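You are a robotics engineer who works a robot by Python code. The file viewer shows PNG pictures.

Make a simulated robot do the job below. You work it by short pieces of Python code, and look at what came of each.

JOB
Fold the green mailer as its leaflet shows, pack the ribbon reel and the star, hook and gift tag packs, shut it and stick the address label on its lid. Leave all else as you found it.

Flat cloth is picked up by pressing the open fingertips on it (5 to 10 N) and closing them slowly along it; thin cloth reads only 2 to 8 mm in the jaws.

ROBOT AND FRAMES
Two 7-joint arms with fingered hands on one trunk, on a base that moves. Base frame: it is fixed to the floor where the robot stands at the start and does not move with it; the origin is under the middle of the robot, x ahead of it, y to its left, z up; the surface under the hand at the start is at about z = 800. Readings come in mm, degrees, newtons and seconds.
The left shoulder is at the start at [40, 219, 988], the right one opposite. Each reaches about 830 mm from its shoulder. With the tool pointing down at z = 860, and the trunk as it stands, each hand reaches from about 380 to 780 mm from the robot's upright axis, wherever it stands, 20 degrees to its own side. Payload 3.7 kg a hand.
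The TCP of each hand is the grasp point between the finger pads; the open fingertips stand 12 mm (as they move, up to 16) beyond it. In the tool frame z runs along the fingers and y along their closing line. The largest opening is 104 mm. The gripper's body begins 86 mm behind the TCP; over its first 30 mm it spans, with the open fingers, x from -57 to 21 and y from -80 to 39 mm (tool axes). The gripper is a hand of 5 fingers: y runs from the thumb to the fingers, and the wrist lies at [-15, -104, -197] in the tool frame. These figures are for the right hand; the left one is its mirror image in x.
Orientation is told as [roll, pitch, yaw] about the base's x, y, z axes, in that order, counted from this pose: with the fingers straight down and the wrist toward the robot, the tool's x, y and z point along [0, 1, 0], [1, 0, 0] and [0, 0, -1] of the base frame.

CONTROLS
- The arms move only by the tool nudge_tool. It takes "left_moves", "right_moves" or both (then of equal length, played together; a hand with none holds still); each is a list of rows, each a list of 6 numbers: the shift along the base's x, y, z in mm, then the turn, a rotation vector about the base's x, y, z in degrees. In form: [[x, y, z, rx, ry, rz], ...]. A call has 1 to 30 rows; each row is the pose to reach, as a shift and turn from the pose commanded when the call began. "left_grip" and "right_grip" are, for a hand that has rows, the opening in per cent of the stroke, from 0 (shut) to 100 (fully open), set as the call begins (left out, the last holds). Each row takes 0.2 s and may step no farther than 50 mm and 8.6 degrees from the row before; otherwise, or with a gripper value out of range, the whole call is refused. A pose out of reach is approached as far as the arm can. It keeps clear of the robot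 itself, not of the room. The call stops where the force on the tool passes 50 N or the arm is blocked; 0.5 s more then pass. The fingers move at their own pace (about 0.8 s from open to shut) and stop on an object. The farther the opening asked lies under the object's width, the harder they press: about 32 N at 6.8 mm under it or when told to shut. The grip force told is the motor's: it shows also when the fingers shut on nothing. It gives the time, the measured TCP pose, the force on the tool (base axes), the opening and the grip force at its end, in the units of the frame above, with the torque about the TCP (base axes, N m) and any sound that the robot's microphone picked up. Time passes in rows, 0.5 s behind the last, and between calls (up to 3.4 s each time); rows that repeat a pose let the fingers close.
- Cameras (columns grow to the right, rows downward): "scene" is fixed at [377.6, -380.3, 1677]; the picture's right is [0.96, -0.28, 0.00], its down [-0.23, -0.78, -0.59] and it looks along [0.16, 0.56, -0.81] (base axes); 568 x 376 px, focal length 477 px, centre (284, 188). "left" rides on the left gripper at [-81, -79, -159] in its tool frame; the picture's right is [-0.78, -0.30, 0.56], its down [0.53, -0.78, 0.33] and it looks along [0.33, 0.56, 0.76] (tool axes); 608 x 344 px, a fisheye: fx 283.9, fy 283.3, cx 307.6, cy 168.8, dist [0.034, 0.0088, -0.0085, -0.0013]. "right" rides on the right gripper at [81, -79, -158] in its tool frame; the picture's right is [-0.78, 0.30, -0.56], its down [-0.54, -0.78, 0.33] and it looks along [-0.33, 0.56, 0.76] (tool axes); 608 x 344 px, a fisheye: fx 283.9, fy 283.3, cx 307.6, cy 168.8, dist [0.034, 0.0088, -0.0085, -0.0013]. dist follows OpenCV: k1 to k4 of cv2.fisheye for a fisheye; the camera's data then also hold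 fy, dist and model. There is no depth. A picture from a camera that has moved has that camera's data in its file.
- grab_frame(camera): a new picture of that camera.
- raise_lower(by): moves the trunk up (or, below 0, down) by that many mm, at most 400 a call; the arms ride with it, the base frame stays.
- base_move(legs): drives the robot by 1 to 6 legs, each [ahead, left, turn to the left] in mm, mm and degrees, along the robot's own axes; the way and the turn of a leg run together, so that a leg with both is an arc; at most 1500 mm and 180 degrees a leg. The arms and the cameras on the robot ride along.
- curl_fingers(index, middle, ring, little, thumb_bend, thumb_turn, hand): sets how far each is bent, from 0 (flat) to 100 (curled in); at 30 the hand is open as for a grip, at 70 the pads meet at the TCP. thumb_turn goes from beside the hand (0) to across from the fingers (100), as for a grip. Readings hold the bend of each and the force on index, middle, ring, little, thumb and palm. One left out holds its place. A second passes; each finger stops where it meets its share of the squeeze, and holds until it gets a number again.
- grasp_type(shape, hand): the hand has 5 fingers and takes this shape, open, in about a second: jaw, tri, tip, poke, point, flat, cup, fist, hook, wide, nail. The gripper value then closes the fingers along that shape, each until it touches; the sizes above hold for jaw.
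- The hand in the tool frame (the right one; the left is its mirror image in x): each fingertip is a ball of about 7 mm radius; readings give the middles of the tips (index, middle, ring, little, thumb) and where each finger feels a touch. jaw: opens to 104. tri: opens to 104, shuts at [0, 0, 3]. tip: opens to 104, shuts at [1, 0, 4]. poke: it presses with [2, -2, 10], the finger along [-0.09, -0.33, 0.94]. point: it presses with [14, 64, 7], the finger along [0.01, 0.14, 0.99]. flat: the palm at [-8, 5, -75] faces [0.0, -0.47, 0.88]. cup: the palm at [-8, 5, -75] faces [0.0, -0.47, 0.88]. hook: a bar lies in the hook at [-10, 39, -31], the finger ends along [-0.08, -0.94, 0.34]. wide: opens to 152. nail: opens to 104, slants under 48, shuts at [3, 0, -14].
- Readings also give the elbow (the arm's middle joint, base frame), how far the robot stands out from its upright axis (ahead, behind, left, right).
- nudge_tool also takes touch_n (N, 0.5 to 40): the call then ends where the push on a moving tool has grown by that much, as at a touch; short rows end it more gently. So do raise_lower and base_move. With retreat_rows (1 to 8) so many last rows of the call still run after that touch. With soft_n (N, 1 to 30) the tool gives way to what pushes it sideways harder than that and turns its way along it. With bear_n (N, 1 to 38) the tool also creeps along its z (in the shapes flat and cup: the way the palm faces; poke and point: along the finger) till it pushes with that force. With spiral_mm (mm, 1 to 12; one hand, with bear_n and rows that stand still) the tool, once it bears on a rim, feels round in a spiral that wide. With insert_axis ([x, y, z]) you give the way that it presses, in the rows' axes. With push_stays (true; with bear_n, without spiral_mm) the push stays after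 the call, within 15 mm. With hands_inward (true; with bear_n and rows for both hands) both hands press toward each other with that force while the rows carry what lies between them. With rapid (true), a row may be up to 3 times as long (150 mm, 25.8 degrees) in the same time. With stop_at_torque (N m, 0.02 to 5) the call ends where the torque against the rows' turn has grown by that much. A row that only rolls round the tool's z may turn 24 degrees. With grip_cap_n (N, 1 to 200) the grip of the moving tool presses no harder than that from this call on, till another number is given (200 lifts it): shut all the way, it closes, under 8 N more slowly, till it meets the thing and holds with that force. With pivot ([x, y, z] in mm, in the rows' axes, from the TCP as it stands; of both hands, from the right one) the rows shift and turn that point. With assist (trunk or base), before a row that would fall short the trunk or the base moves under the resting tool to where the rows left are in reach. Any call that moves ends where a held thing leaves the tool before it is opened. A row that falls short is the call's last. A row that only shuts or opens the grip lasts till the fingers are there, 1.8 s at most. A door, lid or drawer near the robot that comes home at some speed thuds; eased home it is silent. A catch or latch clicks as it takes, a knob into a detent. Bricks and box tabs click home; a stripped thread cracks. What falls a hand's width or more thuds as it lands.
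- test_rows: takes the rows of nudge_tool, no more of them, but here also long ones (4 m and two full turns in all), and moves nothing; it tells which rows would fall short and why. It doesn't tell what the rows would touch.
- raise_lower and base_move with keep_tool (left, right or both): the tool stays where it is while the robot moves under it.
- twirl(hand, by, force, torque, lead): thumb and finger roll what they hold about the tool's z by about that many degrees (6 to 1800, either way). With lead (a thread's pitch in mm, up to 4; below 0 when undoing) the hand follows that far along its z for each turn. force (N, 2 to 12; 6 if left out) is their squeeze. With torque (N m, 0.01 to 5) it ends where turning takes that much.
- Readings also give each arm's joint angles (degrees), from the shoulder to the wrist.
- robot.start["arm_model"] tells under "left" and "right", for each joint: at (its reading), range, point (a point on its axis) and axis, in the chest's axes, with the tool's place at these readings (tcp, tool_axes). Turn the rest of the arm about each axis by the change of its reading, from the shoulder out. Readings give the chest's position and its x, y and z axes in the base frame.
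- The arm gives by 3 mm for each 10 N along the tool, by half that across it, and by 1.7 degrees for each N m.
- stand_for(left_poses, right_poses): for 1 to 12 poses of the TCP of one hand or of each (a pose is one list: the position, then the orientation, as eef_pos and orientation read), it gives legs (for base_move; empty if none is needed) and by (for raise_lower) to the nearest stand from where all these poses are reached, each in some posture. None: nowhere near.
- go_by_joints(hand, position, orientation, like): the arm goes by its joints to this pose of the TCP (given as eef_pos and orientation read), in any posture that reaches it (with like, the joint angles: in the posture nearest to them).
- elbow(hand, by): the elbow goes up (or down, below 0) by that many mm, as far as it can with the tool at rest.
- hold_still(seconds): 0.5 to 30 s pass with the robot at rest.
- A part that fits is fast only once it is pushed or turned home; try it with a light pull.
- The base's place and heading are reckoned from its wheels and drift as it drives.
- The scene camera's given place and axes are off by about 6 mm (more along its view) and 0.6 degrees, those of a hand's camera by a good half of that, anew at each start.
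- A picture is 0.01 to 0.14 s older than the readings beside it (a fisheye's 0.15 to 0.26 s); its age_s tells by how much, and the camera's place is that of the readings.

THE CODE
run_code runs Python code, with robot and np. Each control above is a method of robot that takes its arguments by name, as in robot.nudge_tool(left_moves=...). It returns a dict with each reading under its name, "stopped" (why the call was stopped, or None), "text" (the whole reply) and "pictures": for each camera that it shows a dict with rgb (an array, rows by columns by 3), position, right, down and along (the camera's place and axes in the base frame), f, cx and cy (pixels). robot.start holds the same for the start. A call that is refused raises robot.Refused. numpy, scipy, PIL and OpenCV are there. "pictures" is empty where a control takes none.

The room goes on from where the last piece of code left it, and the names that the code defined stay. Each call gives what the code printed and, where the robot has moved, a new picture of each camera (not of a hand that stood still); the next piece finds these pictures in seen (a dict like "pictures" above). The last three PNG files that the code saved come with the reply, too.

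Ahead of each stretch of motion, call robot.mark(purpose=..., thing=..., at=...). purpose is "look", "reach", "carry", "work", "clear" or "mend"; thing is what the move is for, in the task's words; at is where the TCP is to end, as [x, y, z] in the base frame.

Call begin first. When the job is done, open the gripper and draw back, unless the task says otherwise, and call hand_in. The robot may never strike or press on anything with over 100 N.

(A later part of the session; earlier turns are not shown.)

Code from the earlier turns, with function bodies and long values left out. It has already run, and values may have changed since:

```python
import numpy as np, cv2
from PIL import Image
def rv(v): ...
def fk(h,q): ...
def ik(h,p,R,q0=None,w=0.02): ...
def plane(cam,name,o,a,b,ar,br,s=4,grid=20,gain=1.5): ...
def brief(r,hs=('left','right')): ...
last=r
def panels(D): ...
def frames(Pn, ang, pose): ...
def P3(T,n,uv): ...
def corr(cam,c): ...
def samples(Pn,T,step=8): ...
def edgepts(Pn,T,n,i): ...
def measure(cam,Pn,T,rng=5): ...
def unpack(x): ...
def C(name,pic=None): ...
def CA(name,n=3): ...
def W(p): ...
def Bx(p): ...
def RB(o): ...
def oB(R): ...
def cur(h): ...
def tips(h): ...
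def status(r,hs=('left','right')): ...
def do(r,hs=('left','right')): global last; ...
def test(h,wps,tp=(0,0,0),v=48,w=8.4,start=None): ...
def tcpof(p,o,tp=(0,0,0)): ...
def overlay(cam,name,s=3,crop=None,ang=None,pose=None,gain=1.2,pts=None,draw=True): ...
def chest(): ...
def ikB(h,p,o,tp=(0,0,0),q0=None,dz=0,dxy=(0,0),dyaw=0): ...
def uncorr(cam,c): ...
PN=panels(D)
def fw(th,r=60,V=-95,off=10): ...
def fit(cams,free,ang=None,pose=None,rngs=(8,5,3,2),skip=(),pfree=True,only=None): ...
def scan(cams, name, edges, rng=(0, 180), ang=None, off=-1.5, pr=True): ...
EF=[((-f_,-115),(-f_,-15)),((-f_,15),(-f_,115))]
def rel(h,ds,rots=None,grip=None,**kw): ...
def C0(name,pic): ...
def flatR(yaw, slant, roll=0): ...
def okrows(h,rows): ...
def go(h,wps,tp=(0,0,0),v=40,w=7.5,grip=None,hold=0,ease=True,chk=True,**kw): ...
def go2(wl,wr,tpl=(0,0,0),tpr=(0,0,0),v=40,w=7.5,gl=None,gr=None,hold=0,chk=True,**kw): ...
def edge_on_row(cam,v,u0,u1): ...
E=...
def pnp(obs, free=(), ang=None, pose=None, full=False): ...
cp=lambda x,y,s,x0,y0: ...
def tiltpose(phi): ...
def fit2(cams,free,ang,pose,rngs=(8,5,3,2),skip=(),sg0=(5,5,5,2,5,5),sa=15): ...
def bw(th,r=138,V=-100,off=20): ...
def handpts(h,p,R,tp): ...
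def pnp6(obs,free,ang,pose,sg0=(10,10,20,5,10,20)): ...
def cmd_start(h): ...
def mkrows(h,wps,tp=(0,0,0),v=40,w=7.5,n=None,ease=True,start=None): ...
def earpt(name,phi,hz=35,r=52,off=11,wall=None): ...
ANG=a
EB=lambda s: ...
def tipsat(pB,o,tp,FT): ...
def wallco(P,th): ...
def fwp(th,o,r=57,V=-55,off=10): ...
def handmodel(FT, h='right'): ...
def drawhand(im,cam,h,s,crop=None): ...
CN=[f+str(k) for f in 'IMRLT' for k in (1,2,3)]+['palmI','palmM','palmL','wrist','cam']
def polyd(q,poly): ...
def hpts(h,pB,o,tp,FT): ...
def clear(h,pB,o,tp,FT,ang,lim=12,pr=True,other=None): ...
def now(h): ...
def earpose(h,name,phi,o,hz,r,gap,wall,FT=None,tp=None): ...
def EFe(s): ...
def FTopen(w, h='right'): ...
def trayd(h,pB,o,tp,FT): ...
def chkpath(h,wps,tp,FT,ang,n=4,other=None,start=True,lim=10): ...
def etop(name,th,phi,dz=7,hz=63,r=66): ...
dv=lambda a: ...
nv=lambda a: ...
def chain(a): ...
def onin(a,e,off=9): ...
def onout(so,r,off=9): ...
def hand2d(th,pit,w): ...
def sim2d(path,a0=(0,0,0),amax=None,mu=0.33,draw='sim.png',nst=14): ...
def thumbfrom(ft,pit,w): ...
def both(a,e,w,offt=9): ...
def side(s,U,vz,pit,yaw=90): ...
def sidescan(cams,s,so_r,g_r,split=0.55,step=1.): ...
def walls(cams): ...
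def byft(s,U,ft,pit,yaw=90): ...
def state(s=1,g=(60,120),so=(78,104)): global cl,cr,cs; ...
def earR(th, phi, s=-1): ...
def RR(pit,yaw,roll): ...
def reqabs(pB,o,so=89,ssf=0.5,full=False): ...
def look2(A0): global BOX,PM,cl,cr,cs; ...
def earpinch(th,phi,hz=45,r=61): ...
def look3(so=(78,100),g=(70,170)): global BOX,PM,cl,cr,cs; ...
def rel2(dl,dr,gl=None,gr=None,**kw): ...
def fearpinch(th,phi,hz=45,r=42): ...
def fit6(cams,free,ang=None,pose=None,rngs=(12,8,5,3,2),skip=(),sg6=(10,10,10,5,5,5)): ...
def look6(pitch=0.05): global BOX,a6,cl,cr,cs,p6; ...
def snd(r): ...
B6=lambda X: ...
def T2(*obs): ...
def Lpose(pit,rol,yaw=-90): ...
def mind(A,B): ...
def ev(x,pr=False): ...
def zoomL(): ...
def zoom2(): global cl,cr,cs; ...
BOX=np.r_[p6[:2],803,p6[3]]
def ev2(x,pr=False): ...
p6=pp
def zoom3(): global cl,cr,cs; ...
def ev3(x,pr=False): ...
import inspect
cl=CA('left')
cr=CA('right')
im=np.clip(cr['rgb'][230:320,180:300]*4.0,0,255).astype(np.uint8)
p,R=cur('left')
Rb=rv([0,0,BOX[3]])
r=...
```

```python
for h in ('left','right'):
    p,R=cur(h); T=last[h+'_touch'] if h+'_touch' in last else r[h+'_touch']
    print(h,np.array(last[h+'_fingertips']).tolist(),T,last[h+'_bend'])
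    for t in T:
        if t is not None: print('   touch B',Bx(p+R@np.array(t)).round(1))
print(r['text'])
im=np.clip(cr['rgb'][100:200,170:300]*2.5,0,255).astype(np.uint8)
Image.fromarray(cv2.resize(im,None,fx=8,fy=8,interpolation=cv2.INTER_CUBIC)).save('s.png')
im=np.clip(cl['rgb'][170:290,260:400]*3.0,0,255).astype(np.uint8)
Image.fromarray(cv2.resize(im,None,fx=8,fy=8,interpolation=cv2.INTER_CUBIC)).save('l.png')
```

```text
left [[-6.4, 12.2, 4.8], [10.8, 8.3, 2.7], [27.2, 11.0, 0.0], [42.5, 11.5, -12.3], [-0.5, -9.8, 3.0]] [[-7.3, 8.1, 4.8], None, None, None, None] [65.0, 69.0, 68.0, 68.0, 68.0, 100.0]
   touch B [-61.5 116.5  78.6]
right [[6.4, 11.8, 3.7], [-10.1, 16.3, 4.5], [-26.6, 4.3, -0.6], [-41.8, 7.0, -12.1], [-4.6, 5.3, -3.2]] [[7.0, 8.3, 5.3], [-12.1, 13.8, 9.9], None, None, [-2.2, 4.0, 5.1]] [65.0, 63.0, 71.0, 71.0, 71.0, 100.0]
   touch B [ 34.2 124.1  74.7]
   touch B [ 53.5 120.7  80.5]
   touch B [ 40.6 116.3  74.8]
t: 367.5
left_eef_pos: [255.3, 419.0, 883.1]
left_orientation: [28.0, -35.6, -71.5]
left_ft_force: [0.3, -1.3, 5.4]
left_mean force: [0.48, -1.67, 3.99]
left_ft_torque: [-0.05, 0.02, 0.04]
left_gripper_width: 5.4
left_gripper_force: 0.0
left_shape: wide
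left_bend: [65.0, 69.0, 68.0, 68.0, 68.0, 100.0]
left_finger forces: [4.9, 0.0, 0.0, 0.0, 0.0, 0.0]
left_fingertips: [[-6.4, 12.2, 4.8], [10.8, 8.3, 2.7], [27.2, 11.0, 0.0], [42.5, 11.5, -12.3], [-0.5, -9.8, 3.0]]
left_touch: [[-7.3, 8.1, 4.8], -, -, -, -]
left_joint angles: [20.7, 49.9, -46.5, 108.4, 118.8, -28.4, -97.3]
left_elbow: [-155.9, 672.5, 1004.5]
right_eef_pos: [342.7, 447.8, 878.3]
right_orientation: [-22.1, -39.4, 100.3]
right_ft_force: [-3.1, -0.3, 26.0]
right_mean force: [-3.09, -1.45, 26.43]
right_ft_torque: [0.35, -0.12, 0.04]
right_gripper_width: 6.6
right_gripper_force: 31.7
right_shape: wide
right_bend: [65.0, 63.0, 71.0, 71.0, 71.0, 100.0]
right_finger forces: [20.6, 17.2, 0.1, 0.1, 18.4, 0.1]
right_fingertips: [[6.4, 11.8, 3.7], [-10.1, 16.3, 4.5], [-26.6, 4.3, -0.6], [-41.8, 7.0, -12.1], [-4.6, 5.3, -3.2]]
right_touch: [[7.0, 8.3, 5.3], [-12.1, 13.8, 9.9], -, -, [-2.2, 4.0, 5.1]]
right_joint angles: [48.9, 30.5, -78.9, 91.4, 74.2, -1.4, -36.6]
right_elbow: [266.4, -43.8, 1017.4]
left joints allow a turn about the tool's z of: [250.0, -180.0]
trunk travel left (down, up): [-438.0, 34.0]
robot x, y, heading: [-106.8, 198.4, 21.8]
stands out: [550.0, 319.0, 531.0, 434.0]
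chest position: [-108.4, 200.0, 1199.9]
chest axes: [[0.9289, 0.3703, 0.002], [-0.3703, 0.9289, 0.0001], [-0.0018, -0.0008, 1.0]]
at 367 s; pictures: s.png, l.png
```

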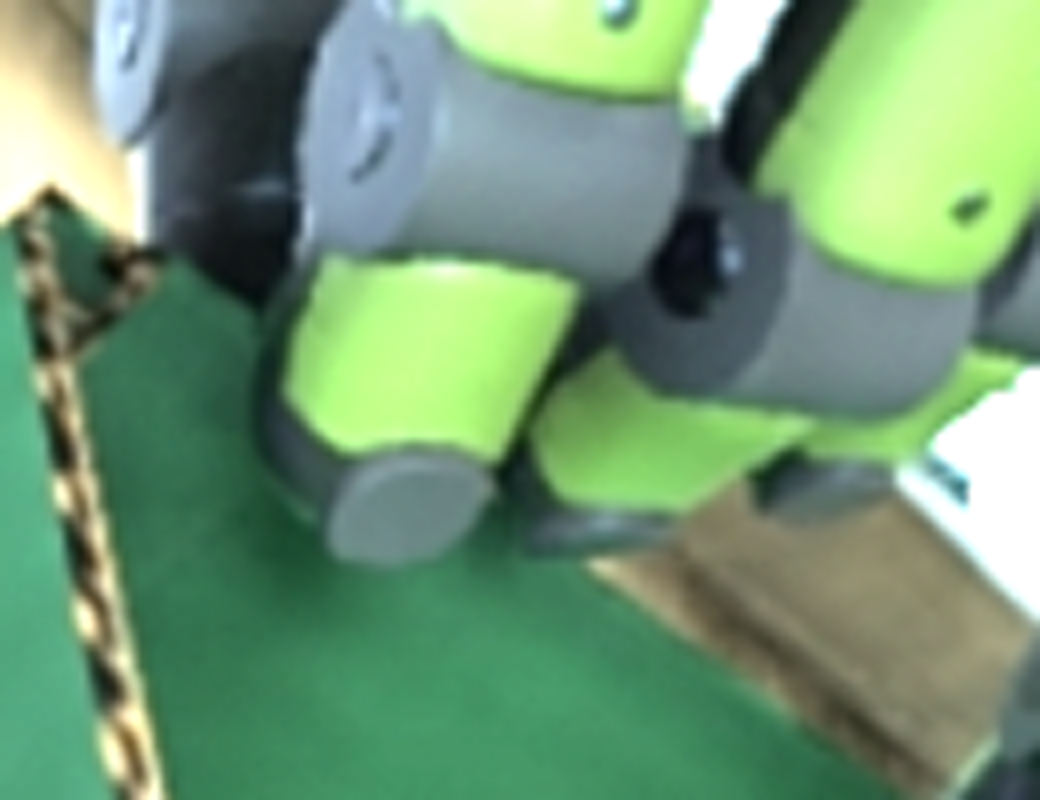

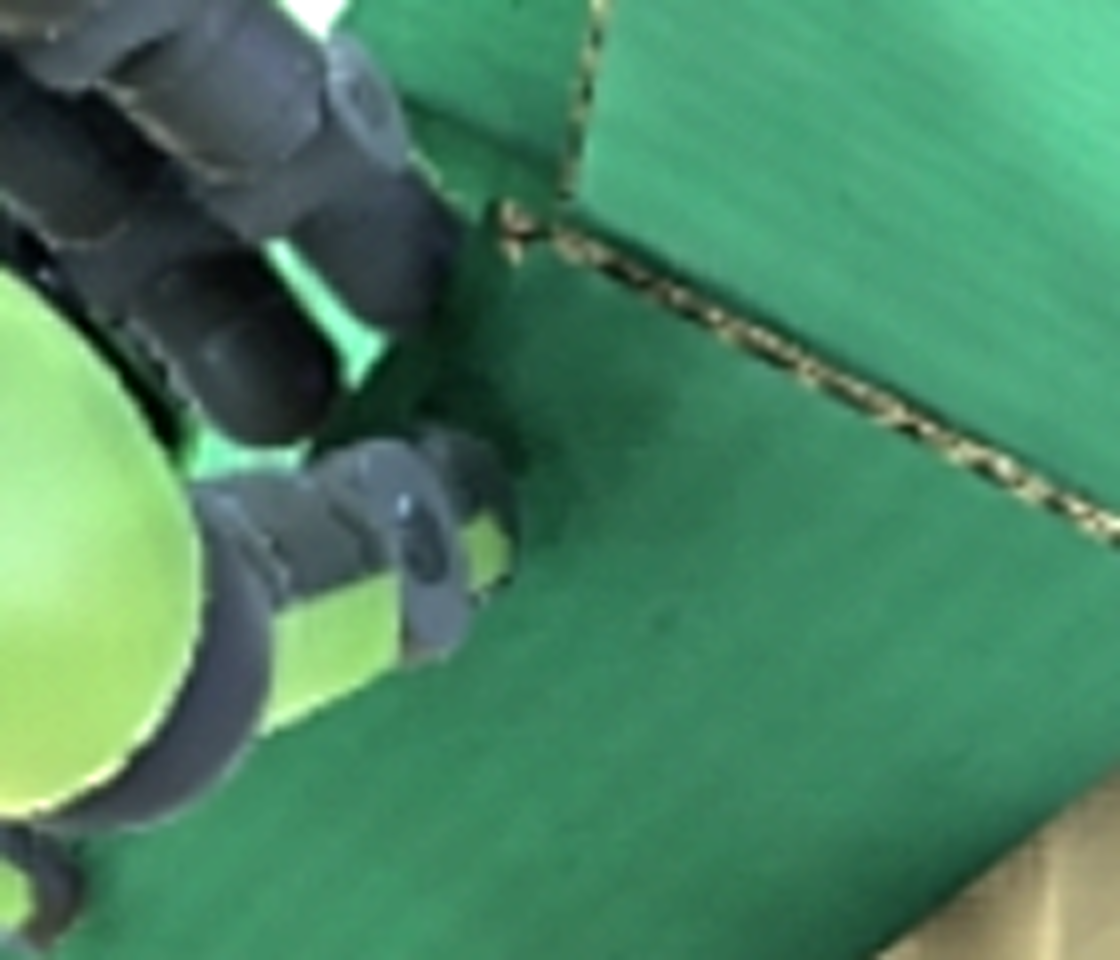

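```python
r=rel('left',[(0,0.8,-2),(0,1.6,-4.5),(0,2.4,-7),(0,3,-9.5),(0,3,-9.5),(0,3,-9.5)])
snd(r); status(last,('right',))
def touches():
    for h in ('left','right'):
        p,R=cur(h); T=r.get(h+'_touch')
        if T: print(h,'touch',[None if t is None else Bx(p+R@np.array(t)).round(1).tolist() for t in T])
touches()
print(tips('left').round(1)); print(tips('right').round(1))
zoom3()
overlay(cr,'s.png',s=2,gain=1.8,pose=p6,pts=W(tips('left')))
```

```text
t 369.2 stopped: None | chest z 1199.7 base [-106.8, 198.4, 21.8]
  left tcpB [-55.3 128.5  73. ] oB [ 28.2 -35.7 -99.1] FB [ 0.2 -5.3  6.8] w 4.8 ff [7.5, 2.5, 0.1, 0.1, 3.8, 0.0] q [  20   50  -47  107  121  -28 -100] elb [-308.  536.  198.]
  >> left_mean force [2.34, -5.18, 7.35]
  >> left_touch [[-6.1, 7.5, -0.3], [11.4, 7.7, 4.5], None, None, [-0.2, -6.8, 6.5]]
  >> right_mean force [-4.07, 3.33, 24.94]
  >> right_touch [[6.5, 11.0, 6.3], [-13.6, 13.6, 9.6], None, None, [-3.6, 4.9, 5.0]]
  >> left joints allow a turn about the tool's z of [250.0, -180.0]
SOUND: [] []
t 369.2 stopped: None | chest z 1199.7 base [-106.8, 198.4, 21.8]
  right tcpB [ 32.9 114.1  73.8] oB [-21.8 -39.4  73.1] FB [-4.6  3.6 25.6] w 5.0 ff [15.8, 14.5, 0.1, 0.0, 12.6, 0.0] q [ 49  30 -79  91  74  -1 -37] elb [-257. -286.  213.]
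  >> left_mean force [2.34, -5.18, 7.35]
  >> left_touch [[-6.1, 7.5, -0.3], [11.4, 7.7, 4.5], None, None, [-0.2, -6.8, 6.5]]
  >> right_mean force [-4.07, 3.33, 24.94]
  >> right_touch [[6.5, 11.0, 6.3], [-13.6, 13.6, 9.6], None, None, [-3.6, 4.9, 5.0]]
  >> left joints allow a turn about the tool's z of [250.0, -180.0]
left touch [[-62.0, 121.8, 75.3], [-44.2, 121.2, 78.6], None, None, [-52.1, 130.1, 64.3]]
right touch [[33.4, 128.3, 74.4], [52.2, 121.8, 79.4], None, None, [39.6, 118.2, 74.4]]
[[-60.4 116.8  73.6]
 [-44.9 118.2  80.2]
 [-31.9 123.3  89.9]
 [-22.7 132.1 104.8]
 [-51.8 136.4  64.6]]
[[ 34.3 129.5  77.9]
 [ 49.4 122.   83.1]
 [ 55.4 103.8  84.6]
 [ 62.4  93.   98.9]
 [ 35.9 114.6  82.3]]
at 369 s; pictures: scene, left, r.png, l.png, s.png
```

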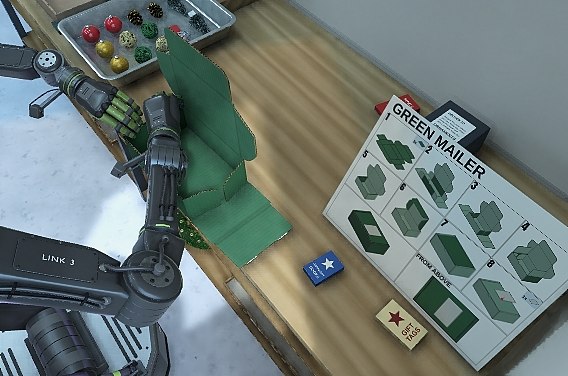

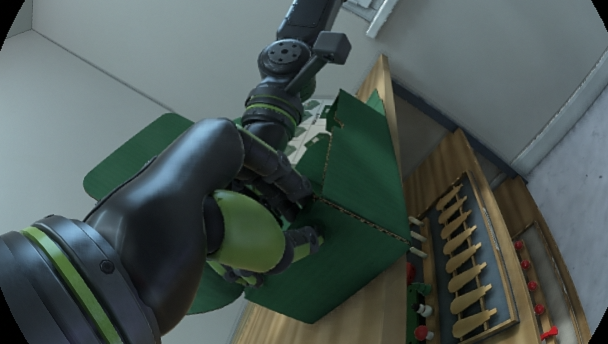

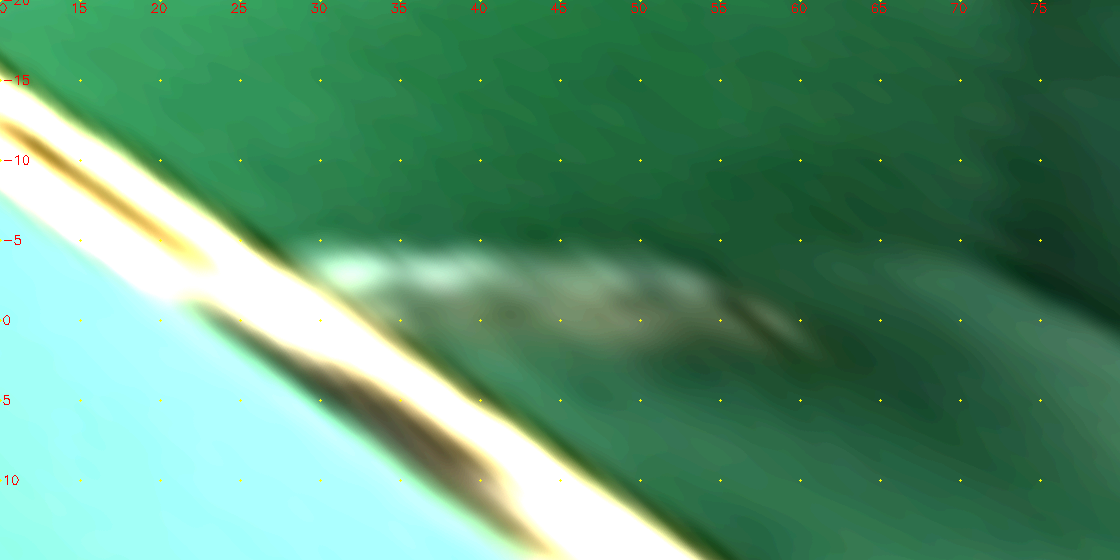

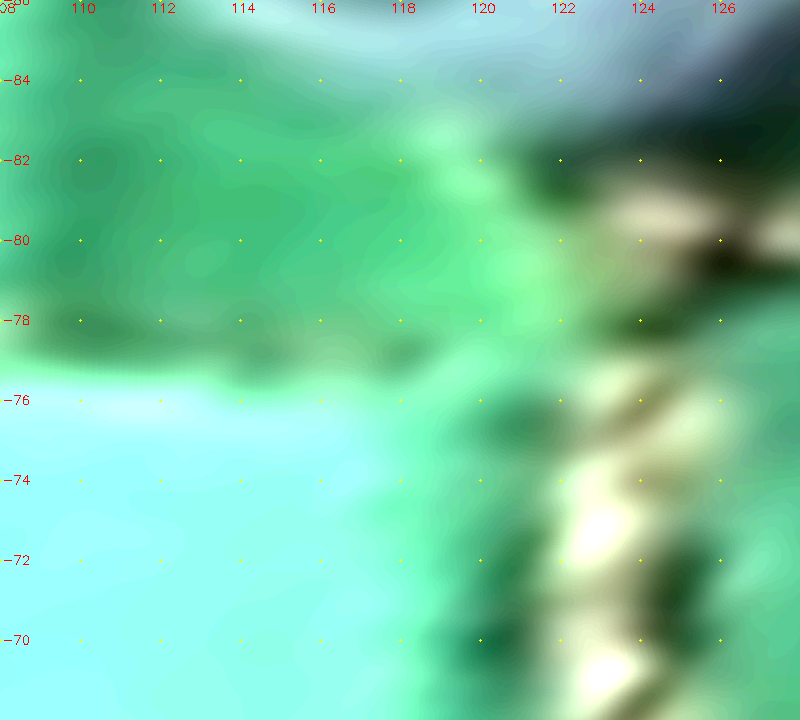

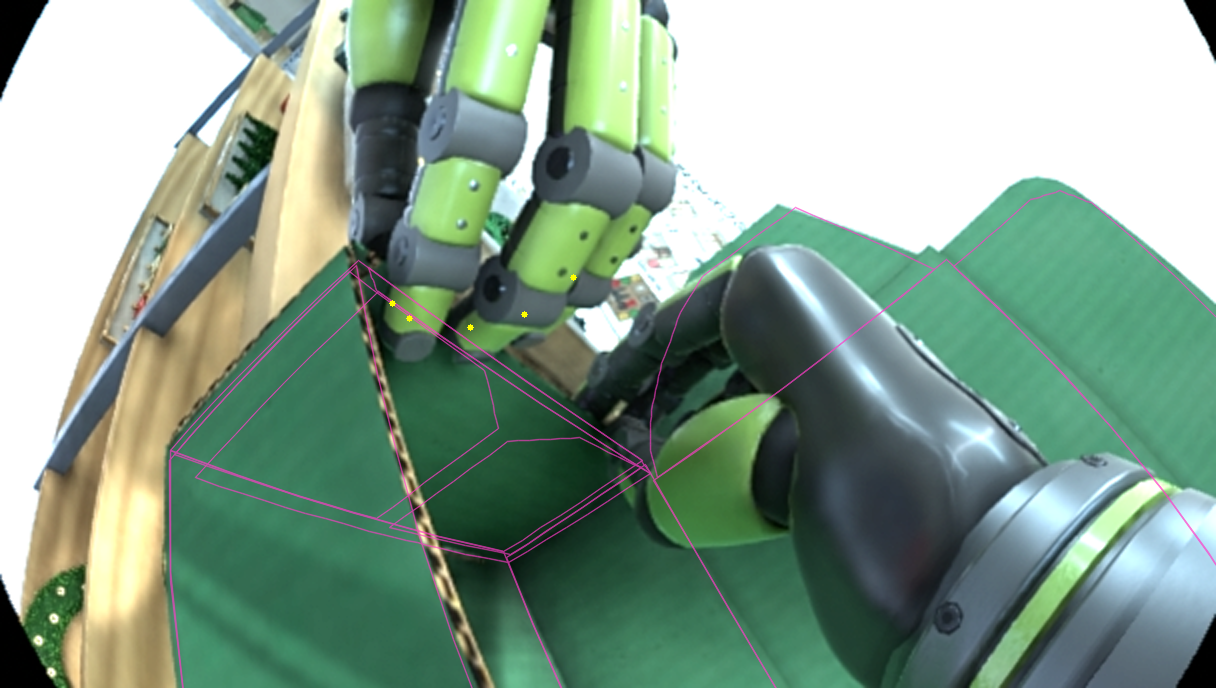

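```python
cr=CA('right',10); cl=CA('left',8); cs=CA('scene')
a7,p7=fit6([cl,cr,cs],['back'],pose=np.r_[p6[:4],0,-4],skip=('ebL','efL','siL','ssL','soL','front','efR','ebR'),sg6=(10,10,10,5,0.5,5))
print(p6)
Rm,tm=frames(PN,{},p7)['base']
A=plane(cr,None,tm,Rm[:,0],-Rm[:,1],(10,80),(-128,-98),s=16,grid=5,gain=4.5)
B_=plane(cr,None,tm+Rm[:,1]*113.3,Rm[:,0],-Rm[:,2],(10,80),(-15,10),s=16,grid=5,gain=4.5)
Image.fromarray(np.vstack([A,B_])).save('r.png')
print('cam in box',(cr['position']-tm)@Rm)
im=np.clip(cr['rgb'][250:300,200:280]*4.0,0,255).astype(np.uint8)
Image.fromarray(cv2.resize(im,None,fx=14,fy=14,interpolation=cv2.INTER_NEAREST)).save('s.png')
overlay(cl,'l.png',s=4,gain=2.2,crop=(200,80,460,340),pose=p7)
```

```text
n [0, 7, 129] med 0.13 [358.7 332.6 806.7  25.4  -0.3  -1.8] {'back': 90.8}
[363.1 331.9 802.7  27.4   0.   -0.3]
cam in box [-132.8   12.1  117.6]
at 369 s; pictures: r.png, s.png, l.png
```

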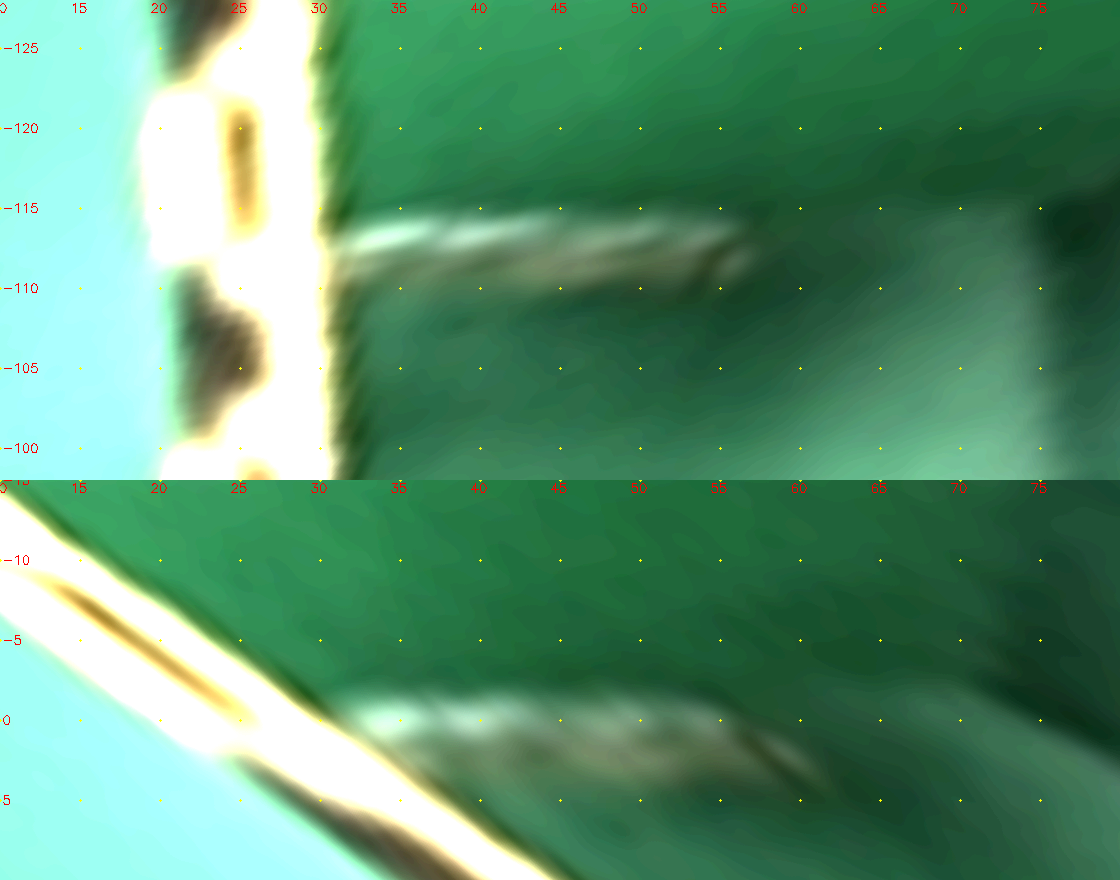

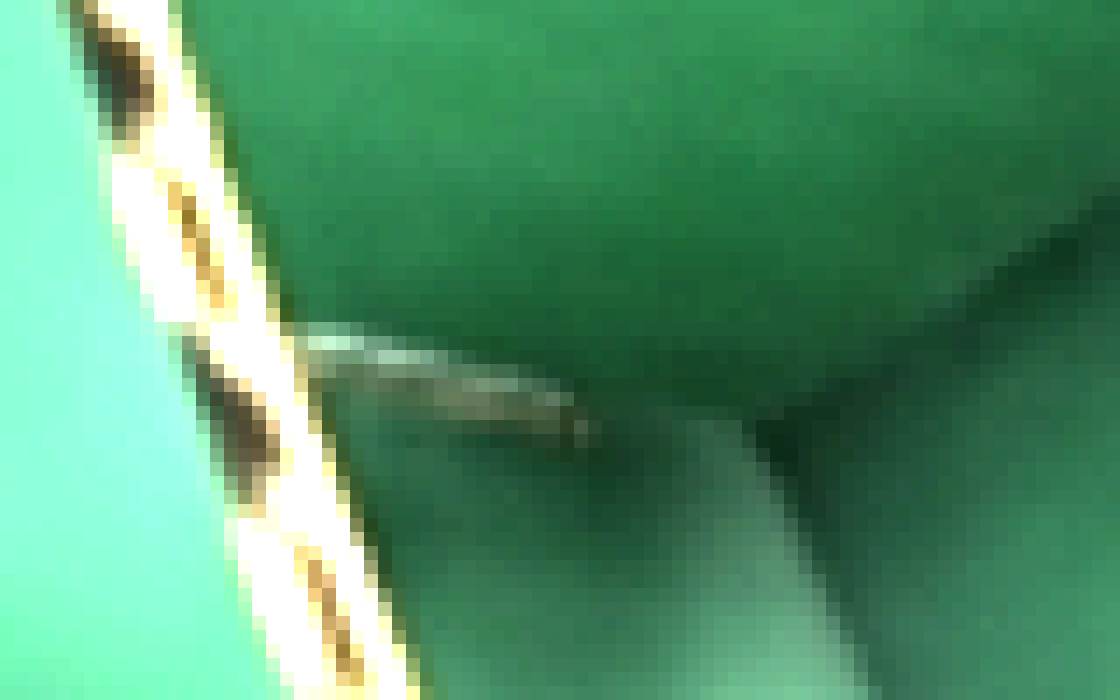

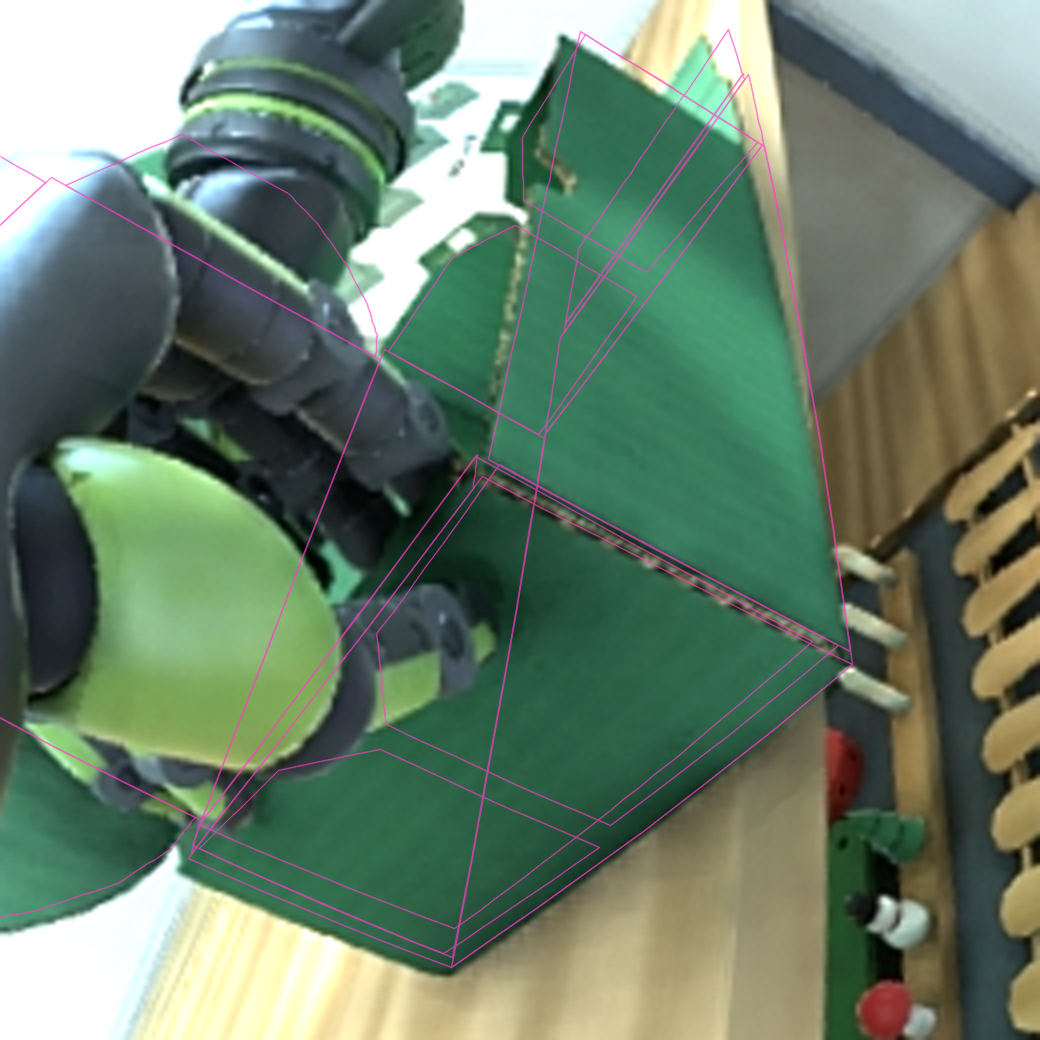

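```python
p,R=cur('left'); RBm=rv([0,0,-BOX[3]])@R
print(clear('left',[-55.3,126.2-5.7,51],RBm,(0,0,0),FTopen(27,'left'),{},lim=8,other=now('right')))
robot.mark(purpose='mend',thing="left double wall of the green mailer (let the box settle, guard the inner wall)",at=W([-55,126,51]).round().tolist())
r=rel('left',[(0,-2,2),(0,-3.8,2),(0,-3.8,-3),(0,-3.8,-10),(0,-3.8,-16),(0,-3.8,-19),(0,-3.8,-19)],grip=18)
snd(r); status(last,('right',)); touches()
print(tips('left').round(1)); print(tips('right').round(1))
```

```text
[-55 120  51]  {'front': (-1, 'I2', 'in', [-159, 106]), 'efL': (5, 'I2', 'in', [-159, 123]), 'soL': (3, 'T3', 'out', [-50, 155]), 'ssL': (-2, 'I2', 'out', [-76, 211]), 'siL': (-4, 'R3', 'out', [-34, 205]), 'hand': (24, 'L3', 'T1')}
{'front': (-1, 'I2', 'in', [-159, 106]), 'efL': (5, 'I2', 'in', [-159, 123]), 'soL': (3, 'T3', 'out', [-50, 155]), 'ssL': (-2, 'I2', 'out', [-76, 211]), 'siL': (-4, 'R3', 'out', [-34, 205]), 'hand': (24, 'L3', 'T1')}
t 371.1 stopped: None | chest z 1201.1 base [-106.8, 198.4, 21.8]
  left tcpB [-55.3 127.3  50.9] oB [ 27.9 -35.4 -98.9] FB [ 0.7 -0.1 -0.2] w 28.2 ff [0.0, 0.1, 0.0, 0.1, 0.0, 0.0] q [  18   47  -46  104  121  -30 -104] elb [-312.  530.  188.]
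  >> right_touch [[5.7, 10.5, 4.2], [-13.6, 12.6, 10.1], None, None, [0.6, 1.6, 3.8]]
  >> left joints allow a turn about the tool's z of [250.0, -180.0]
SOUND: [] []
t 371.1 stopped: None | chest z 1201.1 base [-106.8, 198.4, 21.8]
  right tcpB [ 34.9 114.2  73.4] oB [-22.1 -39.3  73.1] FB [-4.   2.  24.7] w 7.7 ff [11.5, 16.0, 0.0, 0.0, 9.4, 0.0] q [ 49  30 -79  91  74  -1 -37] elb [-257. -286.  213.]
  >> right_touch [[5.7, 10.5, 4.2], [-13.6, 12.6, 10.1], None, None, [0.6, 1.6, 3.8]]
  >> left joints allow a turn about the tool's z of [250.0, -180.0]
right touch [[34.8, 126.7, 75.4], [54.2, 121.3, 78.1], None, None, [36.8, 117.4, 71.5]]
[[-61.5 107.8  57.8]
 [-46.6 110.2  64.8]
 [-33.  114.1  74.3]
 [-23.9 122.1  89.7]
 [-51.1 143.1  35.3]]
[[ 34.7 130.3  76.7]
 [ 51.3 122.1  82.8]
 [ 57.3 103.9  84.3]
 [ 64.2  93.1  98.7]
 [ 36.  111.4  73.9]]
at 371 s; pictures: scene, left
```

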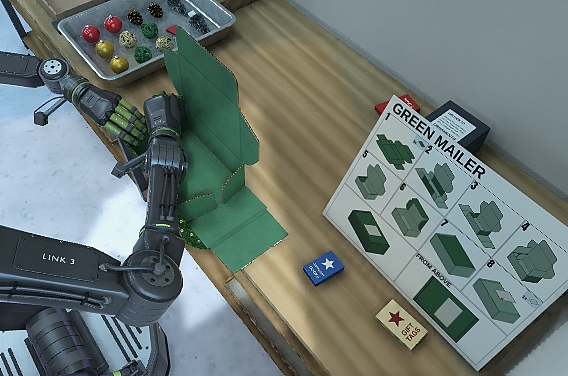

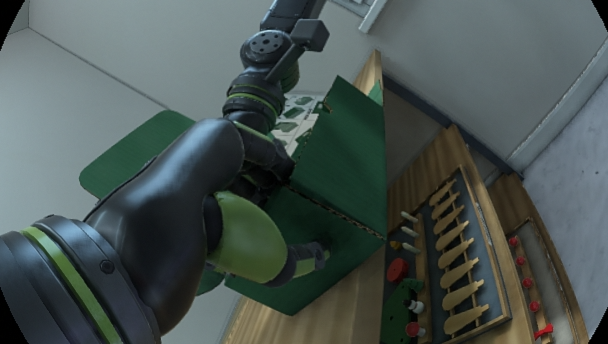

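```python
cr=CA('right',10); cl=CA('left',8); cs=CA('scene')
a7,p7=fit6([cl,cr,cs],['back'],pose=np.r_[p7[:2],803,p7[3],0,0],skip=('ebL','efL','siL','ssL','soL','front','efR','ebR'),sg6=(10,10,10,5,0.5,5))
def zoomtab(pp,name='r.png',V=113.3):
    Rm,tm=frames(PN,{},pp)['base']
    A=plane(cr,None,tm,Rm[:,0],-Rm[:,1],(10,80),(-128,-98),s=16,grid=5,gain=4.5)
    B_=plane(cr,None,tm+Rm[:,1]*V,Rm[:,0],-Rm[:,2],(10,80),(-15,10),s=16,grid=5,gain=4.5)
    Image.fromarray(np.vstack([A,B_])).save(name)
zoomtab(p7)
overlay(cr,'s.png',s=2,gain=1.8,pose=p7)
overlay(cl,'l.png',s=4,gain=2.2,crop=(200,60,460,340),pose=p7)
```

```text
n [5, 8, 128] med 0.17 [354.3 332.3 803.2  23.4   0.2  -0.1] {'back': 87.4}
at 371 s; pictures: r.png, s.png, l.png
```

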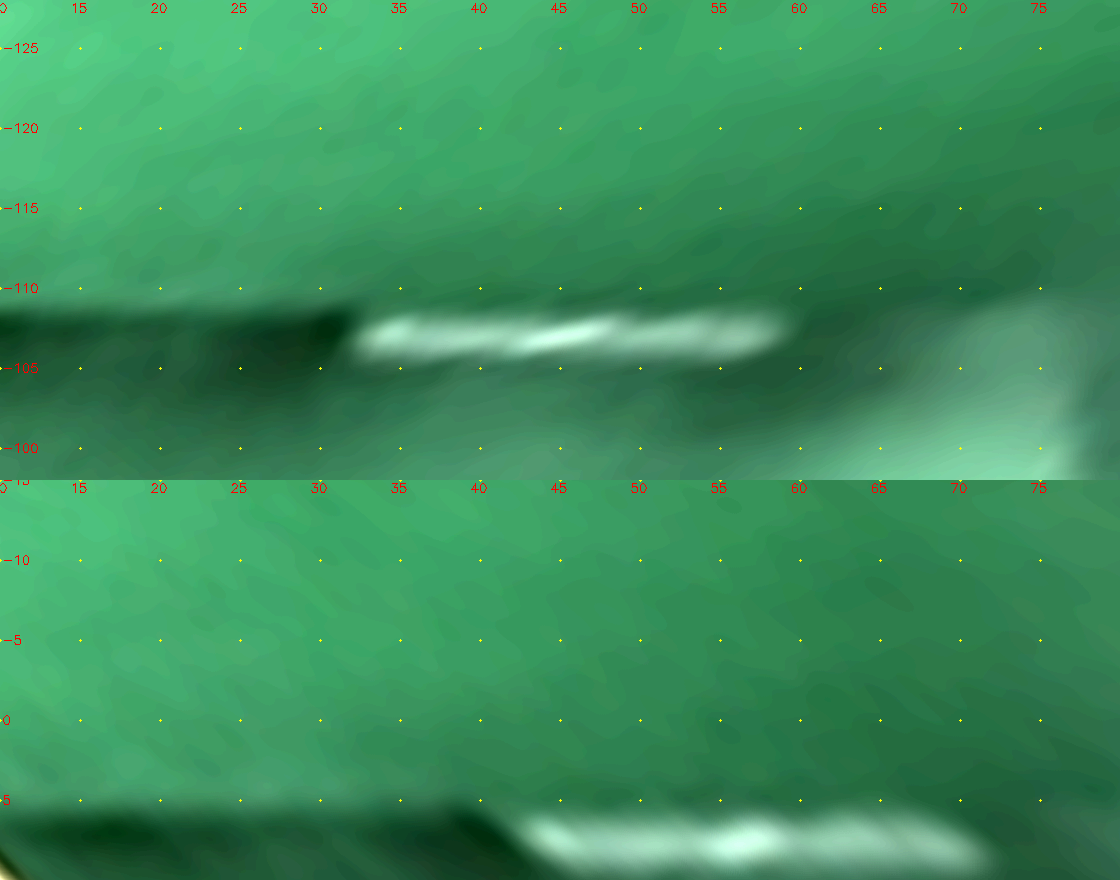

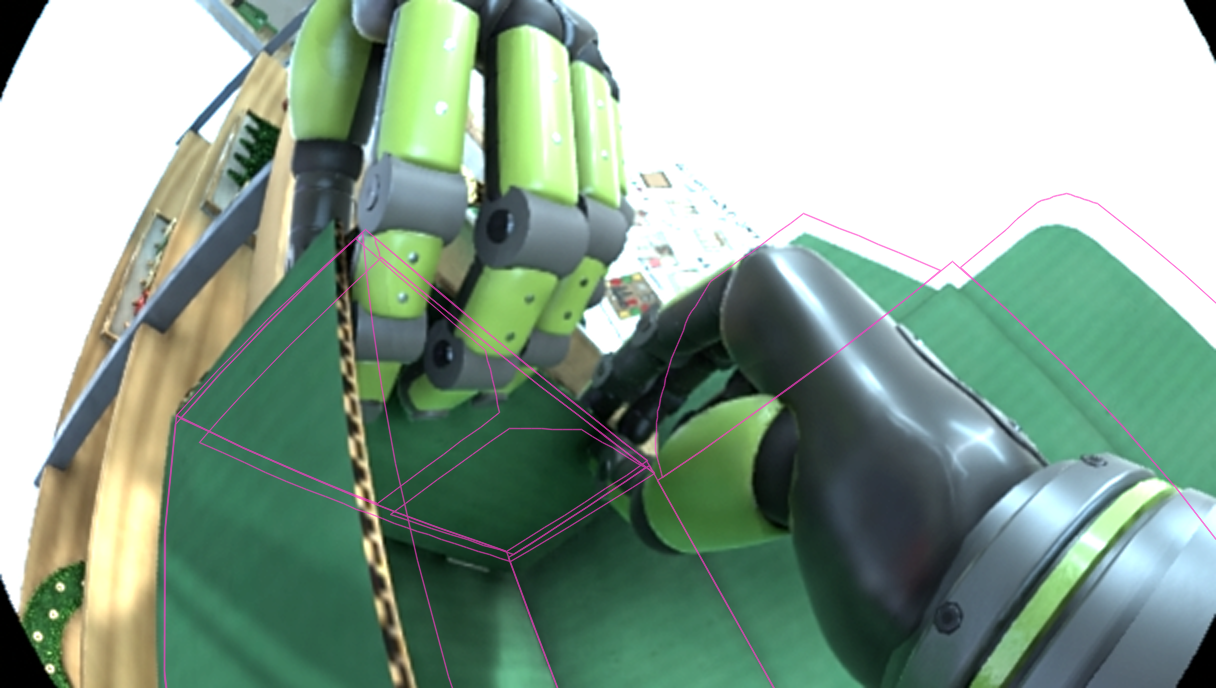

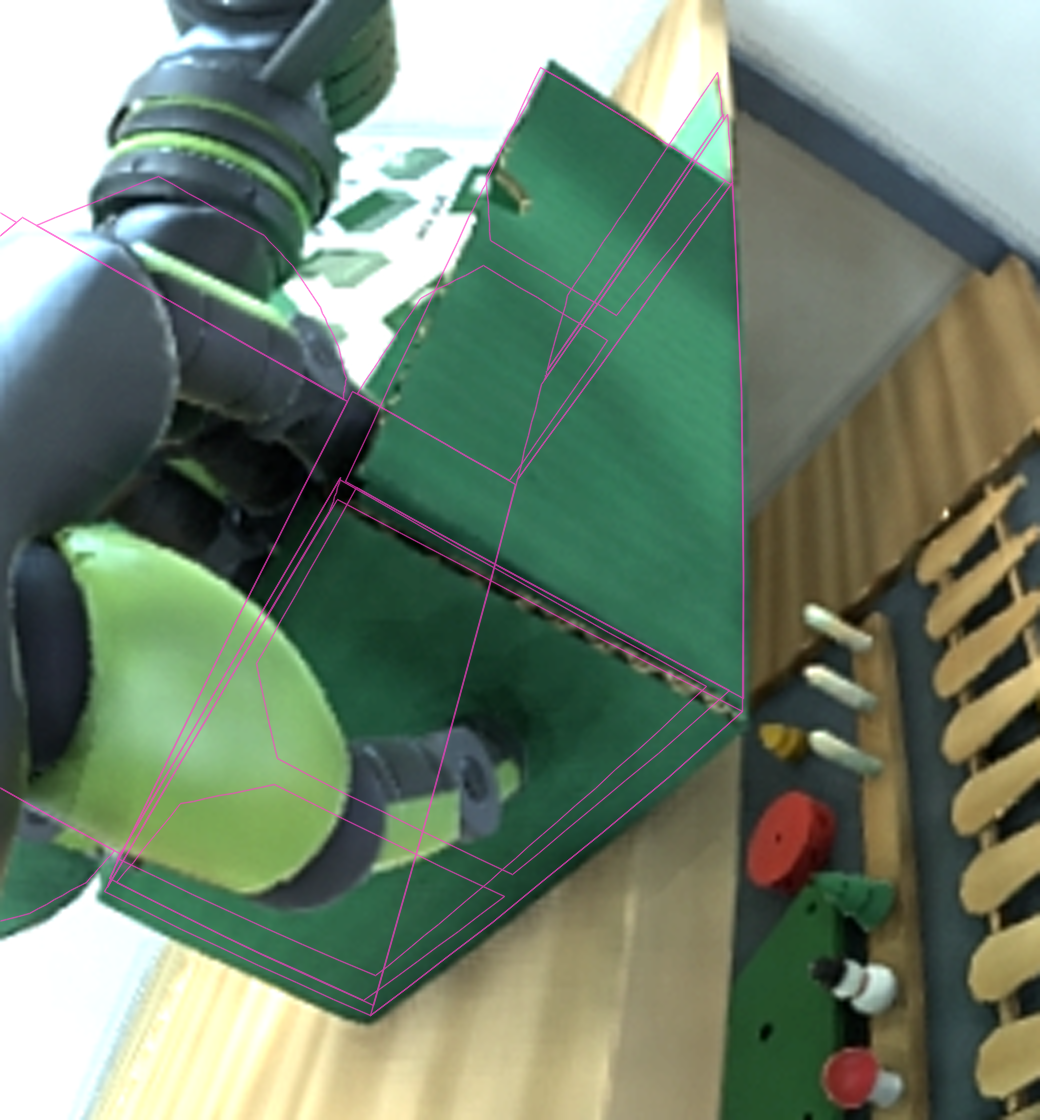

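```python
ANG['back']=87.4
p6=p7.copy(); p6[4]=0; p6[:2]+=(rv([0,0,p7[3]])@[0,2.0,0])[:2]
BOX=np.r_[p6[:2],803,p6[3]]
r_=scan([cl,cr,cs],'front',EF,(76,100)); ANG['front']=r_[1][0]
a6,p6=fit6([cl,cr,cs],['back','front'],pose=p6,rngs=(5,3,2),skip=('ebL','efL','siL','ssL','efR','ebR'),sg6=(3,3,1,1,0.05,0.3))
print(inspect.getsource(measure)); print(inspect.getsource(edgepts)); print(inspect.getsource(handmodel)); print(CN)
BOX=np.r_[p6[:2],803,p6[3]]; ANG['back']=a6['back']
status(last); touches(); print(tips('left').round(1)); print(tips('right').round(1))
overlay(cr,'s.png',s=2,gain=1.8,pose=p6)
overlay(cl,'l.png',s=4,gain=2.2,crop=(200,60,460,340),pose=p6)
```

```text
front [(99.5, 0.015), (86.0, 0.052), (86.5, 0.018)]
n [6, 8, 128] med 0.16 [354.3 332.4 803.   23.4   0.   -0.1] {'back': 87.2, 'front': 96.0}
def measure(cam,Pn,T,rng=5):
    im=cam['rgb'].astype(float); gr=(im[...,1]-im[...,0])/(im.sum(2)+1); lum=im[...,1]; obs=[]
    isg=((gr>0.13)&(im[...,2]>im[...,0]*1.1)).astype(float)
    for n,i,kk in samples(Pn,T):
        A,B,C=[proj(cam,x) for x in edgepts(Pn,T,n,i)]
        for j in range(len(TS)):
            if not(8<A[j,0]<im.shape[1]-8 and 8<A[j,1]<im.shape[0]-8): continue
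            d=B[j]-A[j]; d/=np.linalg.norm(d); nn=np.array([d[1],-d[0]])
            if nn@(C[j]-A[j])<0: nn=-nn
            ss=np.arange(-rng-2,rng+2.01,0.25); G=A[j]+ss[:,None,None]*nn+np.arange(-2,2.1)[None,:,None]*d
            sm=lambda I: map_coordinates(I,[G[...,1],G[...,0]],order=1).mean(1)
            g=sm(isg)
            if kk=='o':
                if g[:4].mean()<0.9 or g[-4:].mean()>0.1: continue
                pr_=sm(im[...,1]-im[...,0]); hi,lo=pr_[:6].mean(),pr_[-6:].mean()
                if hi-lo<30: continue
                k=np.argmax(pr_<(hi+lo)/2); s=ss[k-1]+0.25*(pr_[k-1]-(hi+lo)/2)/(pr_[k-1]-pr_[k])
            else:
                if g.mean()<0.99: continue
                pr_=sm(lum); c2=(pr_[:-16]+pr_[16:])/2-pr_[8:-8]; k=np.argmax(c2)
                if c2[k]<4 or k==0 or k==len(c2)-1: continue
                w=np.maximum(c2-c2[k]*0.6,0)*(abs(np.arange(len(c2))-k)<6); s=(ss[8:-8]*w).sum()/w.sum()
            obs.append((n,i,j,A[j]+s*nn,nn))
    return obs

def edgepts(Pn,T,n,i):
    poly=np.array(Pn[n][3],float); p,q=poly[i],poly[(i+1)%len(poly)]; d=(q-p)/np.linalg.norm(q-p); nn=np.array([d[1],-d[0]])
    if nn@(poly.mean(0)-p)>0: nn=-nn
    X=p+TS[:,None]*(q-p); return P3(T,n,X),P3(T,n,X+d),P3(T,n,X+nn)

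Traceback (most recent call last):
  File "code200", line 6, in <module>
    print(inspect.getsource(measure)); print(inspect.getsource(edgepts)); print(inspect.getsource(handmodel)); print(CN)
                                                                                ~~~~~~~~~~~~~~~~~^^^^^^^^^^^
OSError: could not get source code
at 371 s; pictures: none, as the robot has not moved
```

```python
BOX=np.r_[p6[:2],803,p6[3]]; ANG['back']=a6['back']; ANG['front']=86
status(last); touches(); print(tips('left').round(1)); print(tips('right').round(1))
print(CN)
for (a,b,rr),n in zip(handmodel(np.array(last['left_fingertips']),'left'),CN): print(n,np.round(a),np.round(b),rr)
print('edge',Bx(E).round())
overlay(cr,'s.png',s=2,gain=1.8,pose=p6)
overlay(cl,'l.png',s=4,gain=2.2,crop=(200,60,460,340),pose=p6)
overlay(cs,'r.png',s=4,gain=1.6,crop=(60,30,320,300),pose=p6)
```

```text
t 371.1 stopped: None | chest z 1201.1 base [-106.8, 198.4, 21.8]
  left tcpB [-56.1 119.4  50.9] oB [ 27.9 -35.4 -94.9] FB [ 0.7 -0.1 -0.2] w 28.2 ff [0.0, 0.1, 0.0, 0.1, 0.0, 0.0] q [  18   47  -46  104  121  -30 -104] elb [-340.  503.  188.]
  right tcpB [ 34.8 112.6  73.4] oB [-22.1 -39.3  77.1] FB [-4.2  1.7 24.7] w 7.7 ff [11.5, 16.0, 0.0, 0.0, 9.4, 0.0] q [ 49  30 -79  91  74  -1 -37] elb [-228. -307.  213.]
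  >> right_touch [[5.7, 10.5, 4.2], [-13.6, 12.6, 10.1], None, None, [0.6, 1.6, 3.8]]
  >> left joints allow a turn about the tool's z of [250.0, -180.0]
right touch [[33.8, 125.0, 75.4], [53.5, 121.0, 78.1], None, None, [36.4, 115.9, 71.5]]
[[-60.9  99.5  57.8]
 [-46.2 103.   64.8]
 [-32.9 107.8  74.3]
 [-24.4 116.4  89.7]
 [-53.1 135.5  35.3]]
[[ 33.5 128.6  76.7]
 [ 50.6 121.6  82.8]
 [ 57.8 103.8  84.3]
 [ 65.5  93.6  98.7]
 [ 36.  109.9  73.9]]
['I1', 'I2', 'I3', 'M1', 'M2', 'M3', 'R1', 'R2', 'R3', 'L1', 'L2', 'L3', 'T1', 'T2', 'T3', 'palmI', 'palmM', 'palmL', 'wrist', 'cam']
I1 [-10.  30. -79.] [ -8.  40. -38.] 9
I2 [ -8.  40. -38.] [ -7.  33. -13.] 8
I3 [ -7.  33. -13.] [-6. 20.  4.] 7
M1 [ 10.  31. -81.] [ 10.  42. -39.] 9
M2 [ 10.  42. -39.] [ 11.  34. -13.] 8
M3 [ 11.  34. -13.] [11. 21.  3.] 7
R1 [ 29.  29. -82.] [ 28.  42. -42.] 9
R2 [ 28.  42. -42.] [ 28.  35. -17.] 8
R3 [ 28.  35. -17.] [28. 21. -1.] 7
L1 [ 46.  24. -88.] [ 45.  33. -53.] 9
L2 [ 45.  33. -53.] [ 44.  30. -31.] 8
L3 [ 44.  30. -31.] [ 43.  23. -13.] 7
T1 [ -2. -30. -92.] [ -1. -30. -46.] 15
T2 [ -1. -30. -46.] [ -1. -29. -17.] 9
T3 [ -1. -29. -17.] [ -0. -22.   4.] 7.5
palmI [ -4.  22. -88.] [   6.  -38. -128.] 19
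palmM [ 16.  22. -88.] [  16.  -38. -128.] 19
palmL [ 38.  22. -88.] [  26.  -38. -128.] 19
wrist [  15.  -45. -135.] [  15. -104. -197.] 36
cam [ -81.  -79. -158.] [ -81.  -79. -158.] 25
edge [[ -45. -106.   -3.]
 [ -44.  -48.   -3.]
 [ -44.   -5.   -3.]
 [ -44.   32.   -3.]
 [ -43.   65.   -3.]
 [ -43.   98.   -3.]
 [ -44.   94.   -3.]
 [ -47.  -39.   -3.]
 [ -48. -131.   -3.]
 [ -48. -205.   -3.]
 [ -49. -271.   -3.]]
at 371 s; pictures: s.png, l.png, r.png
```

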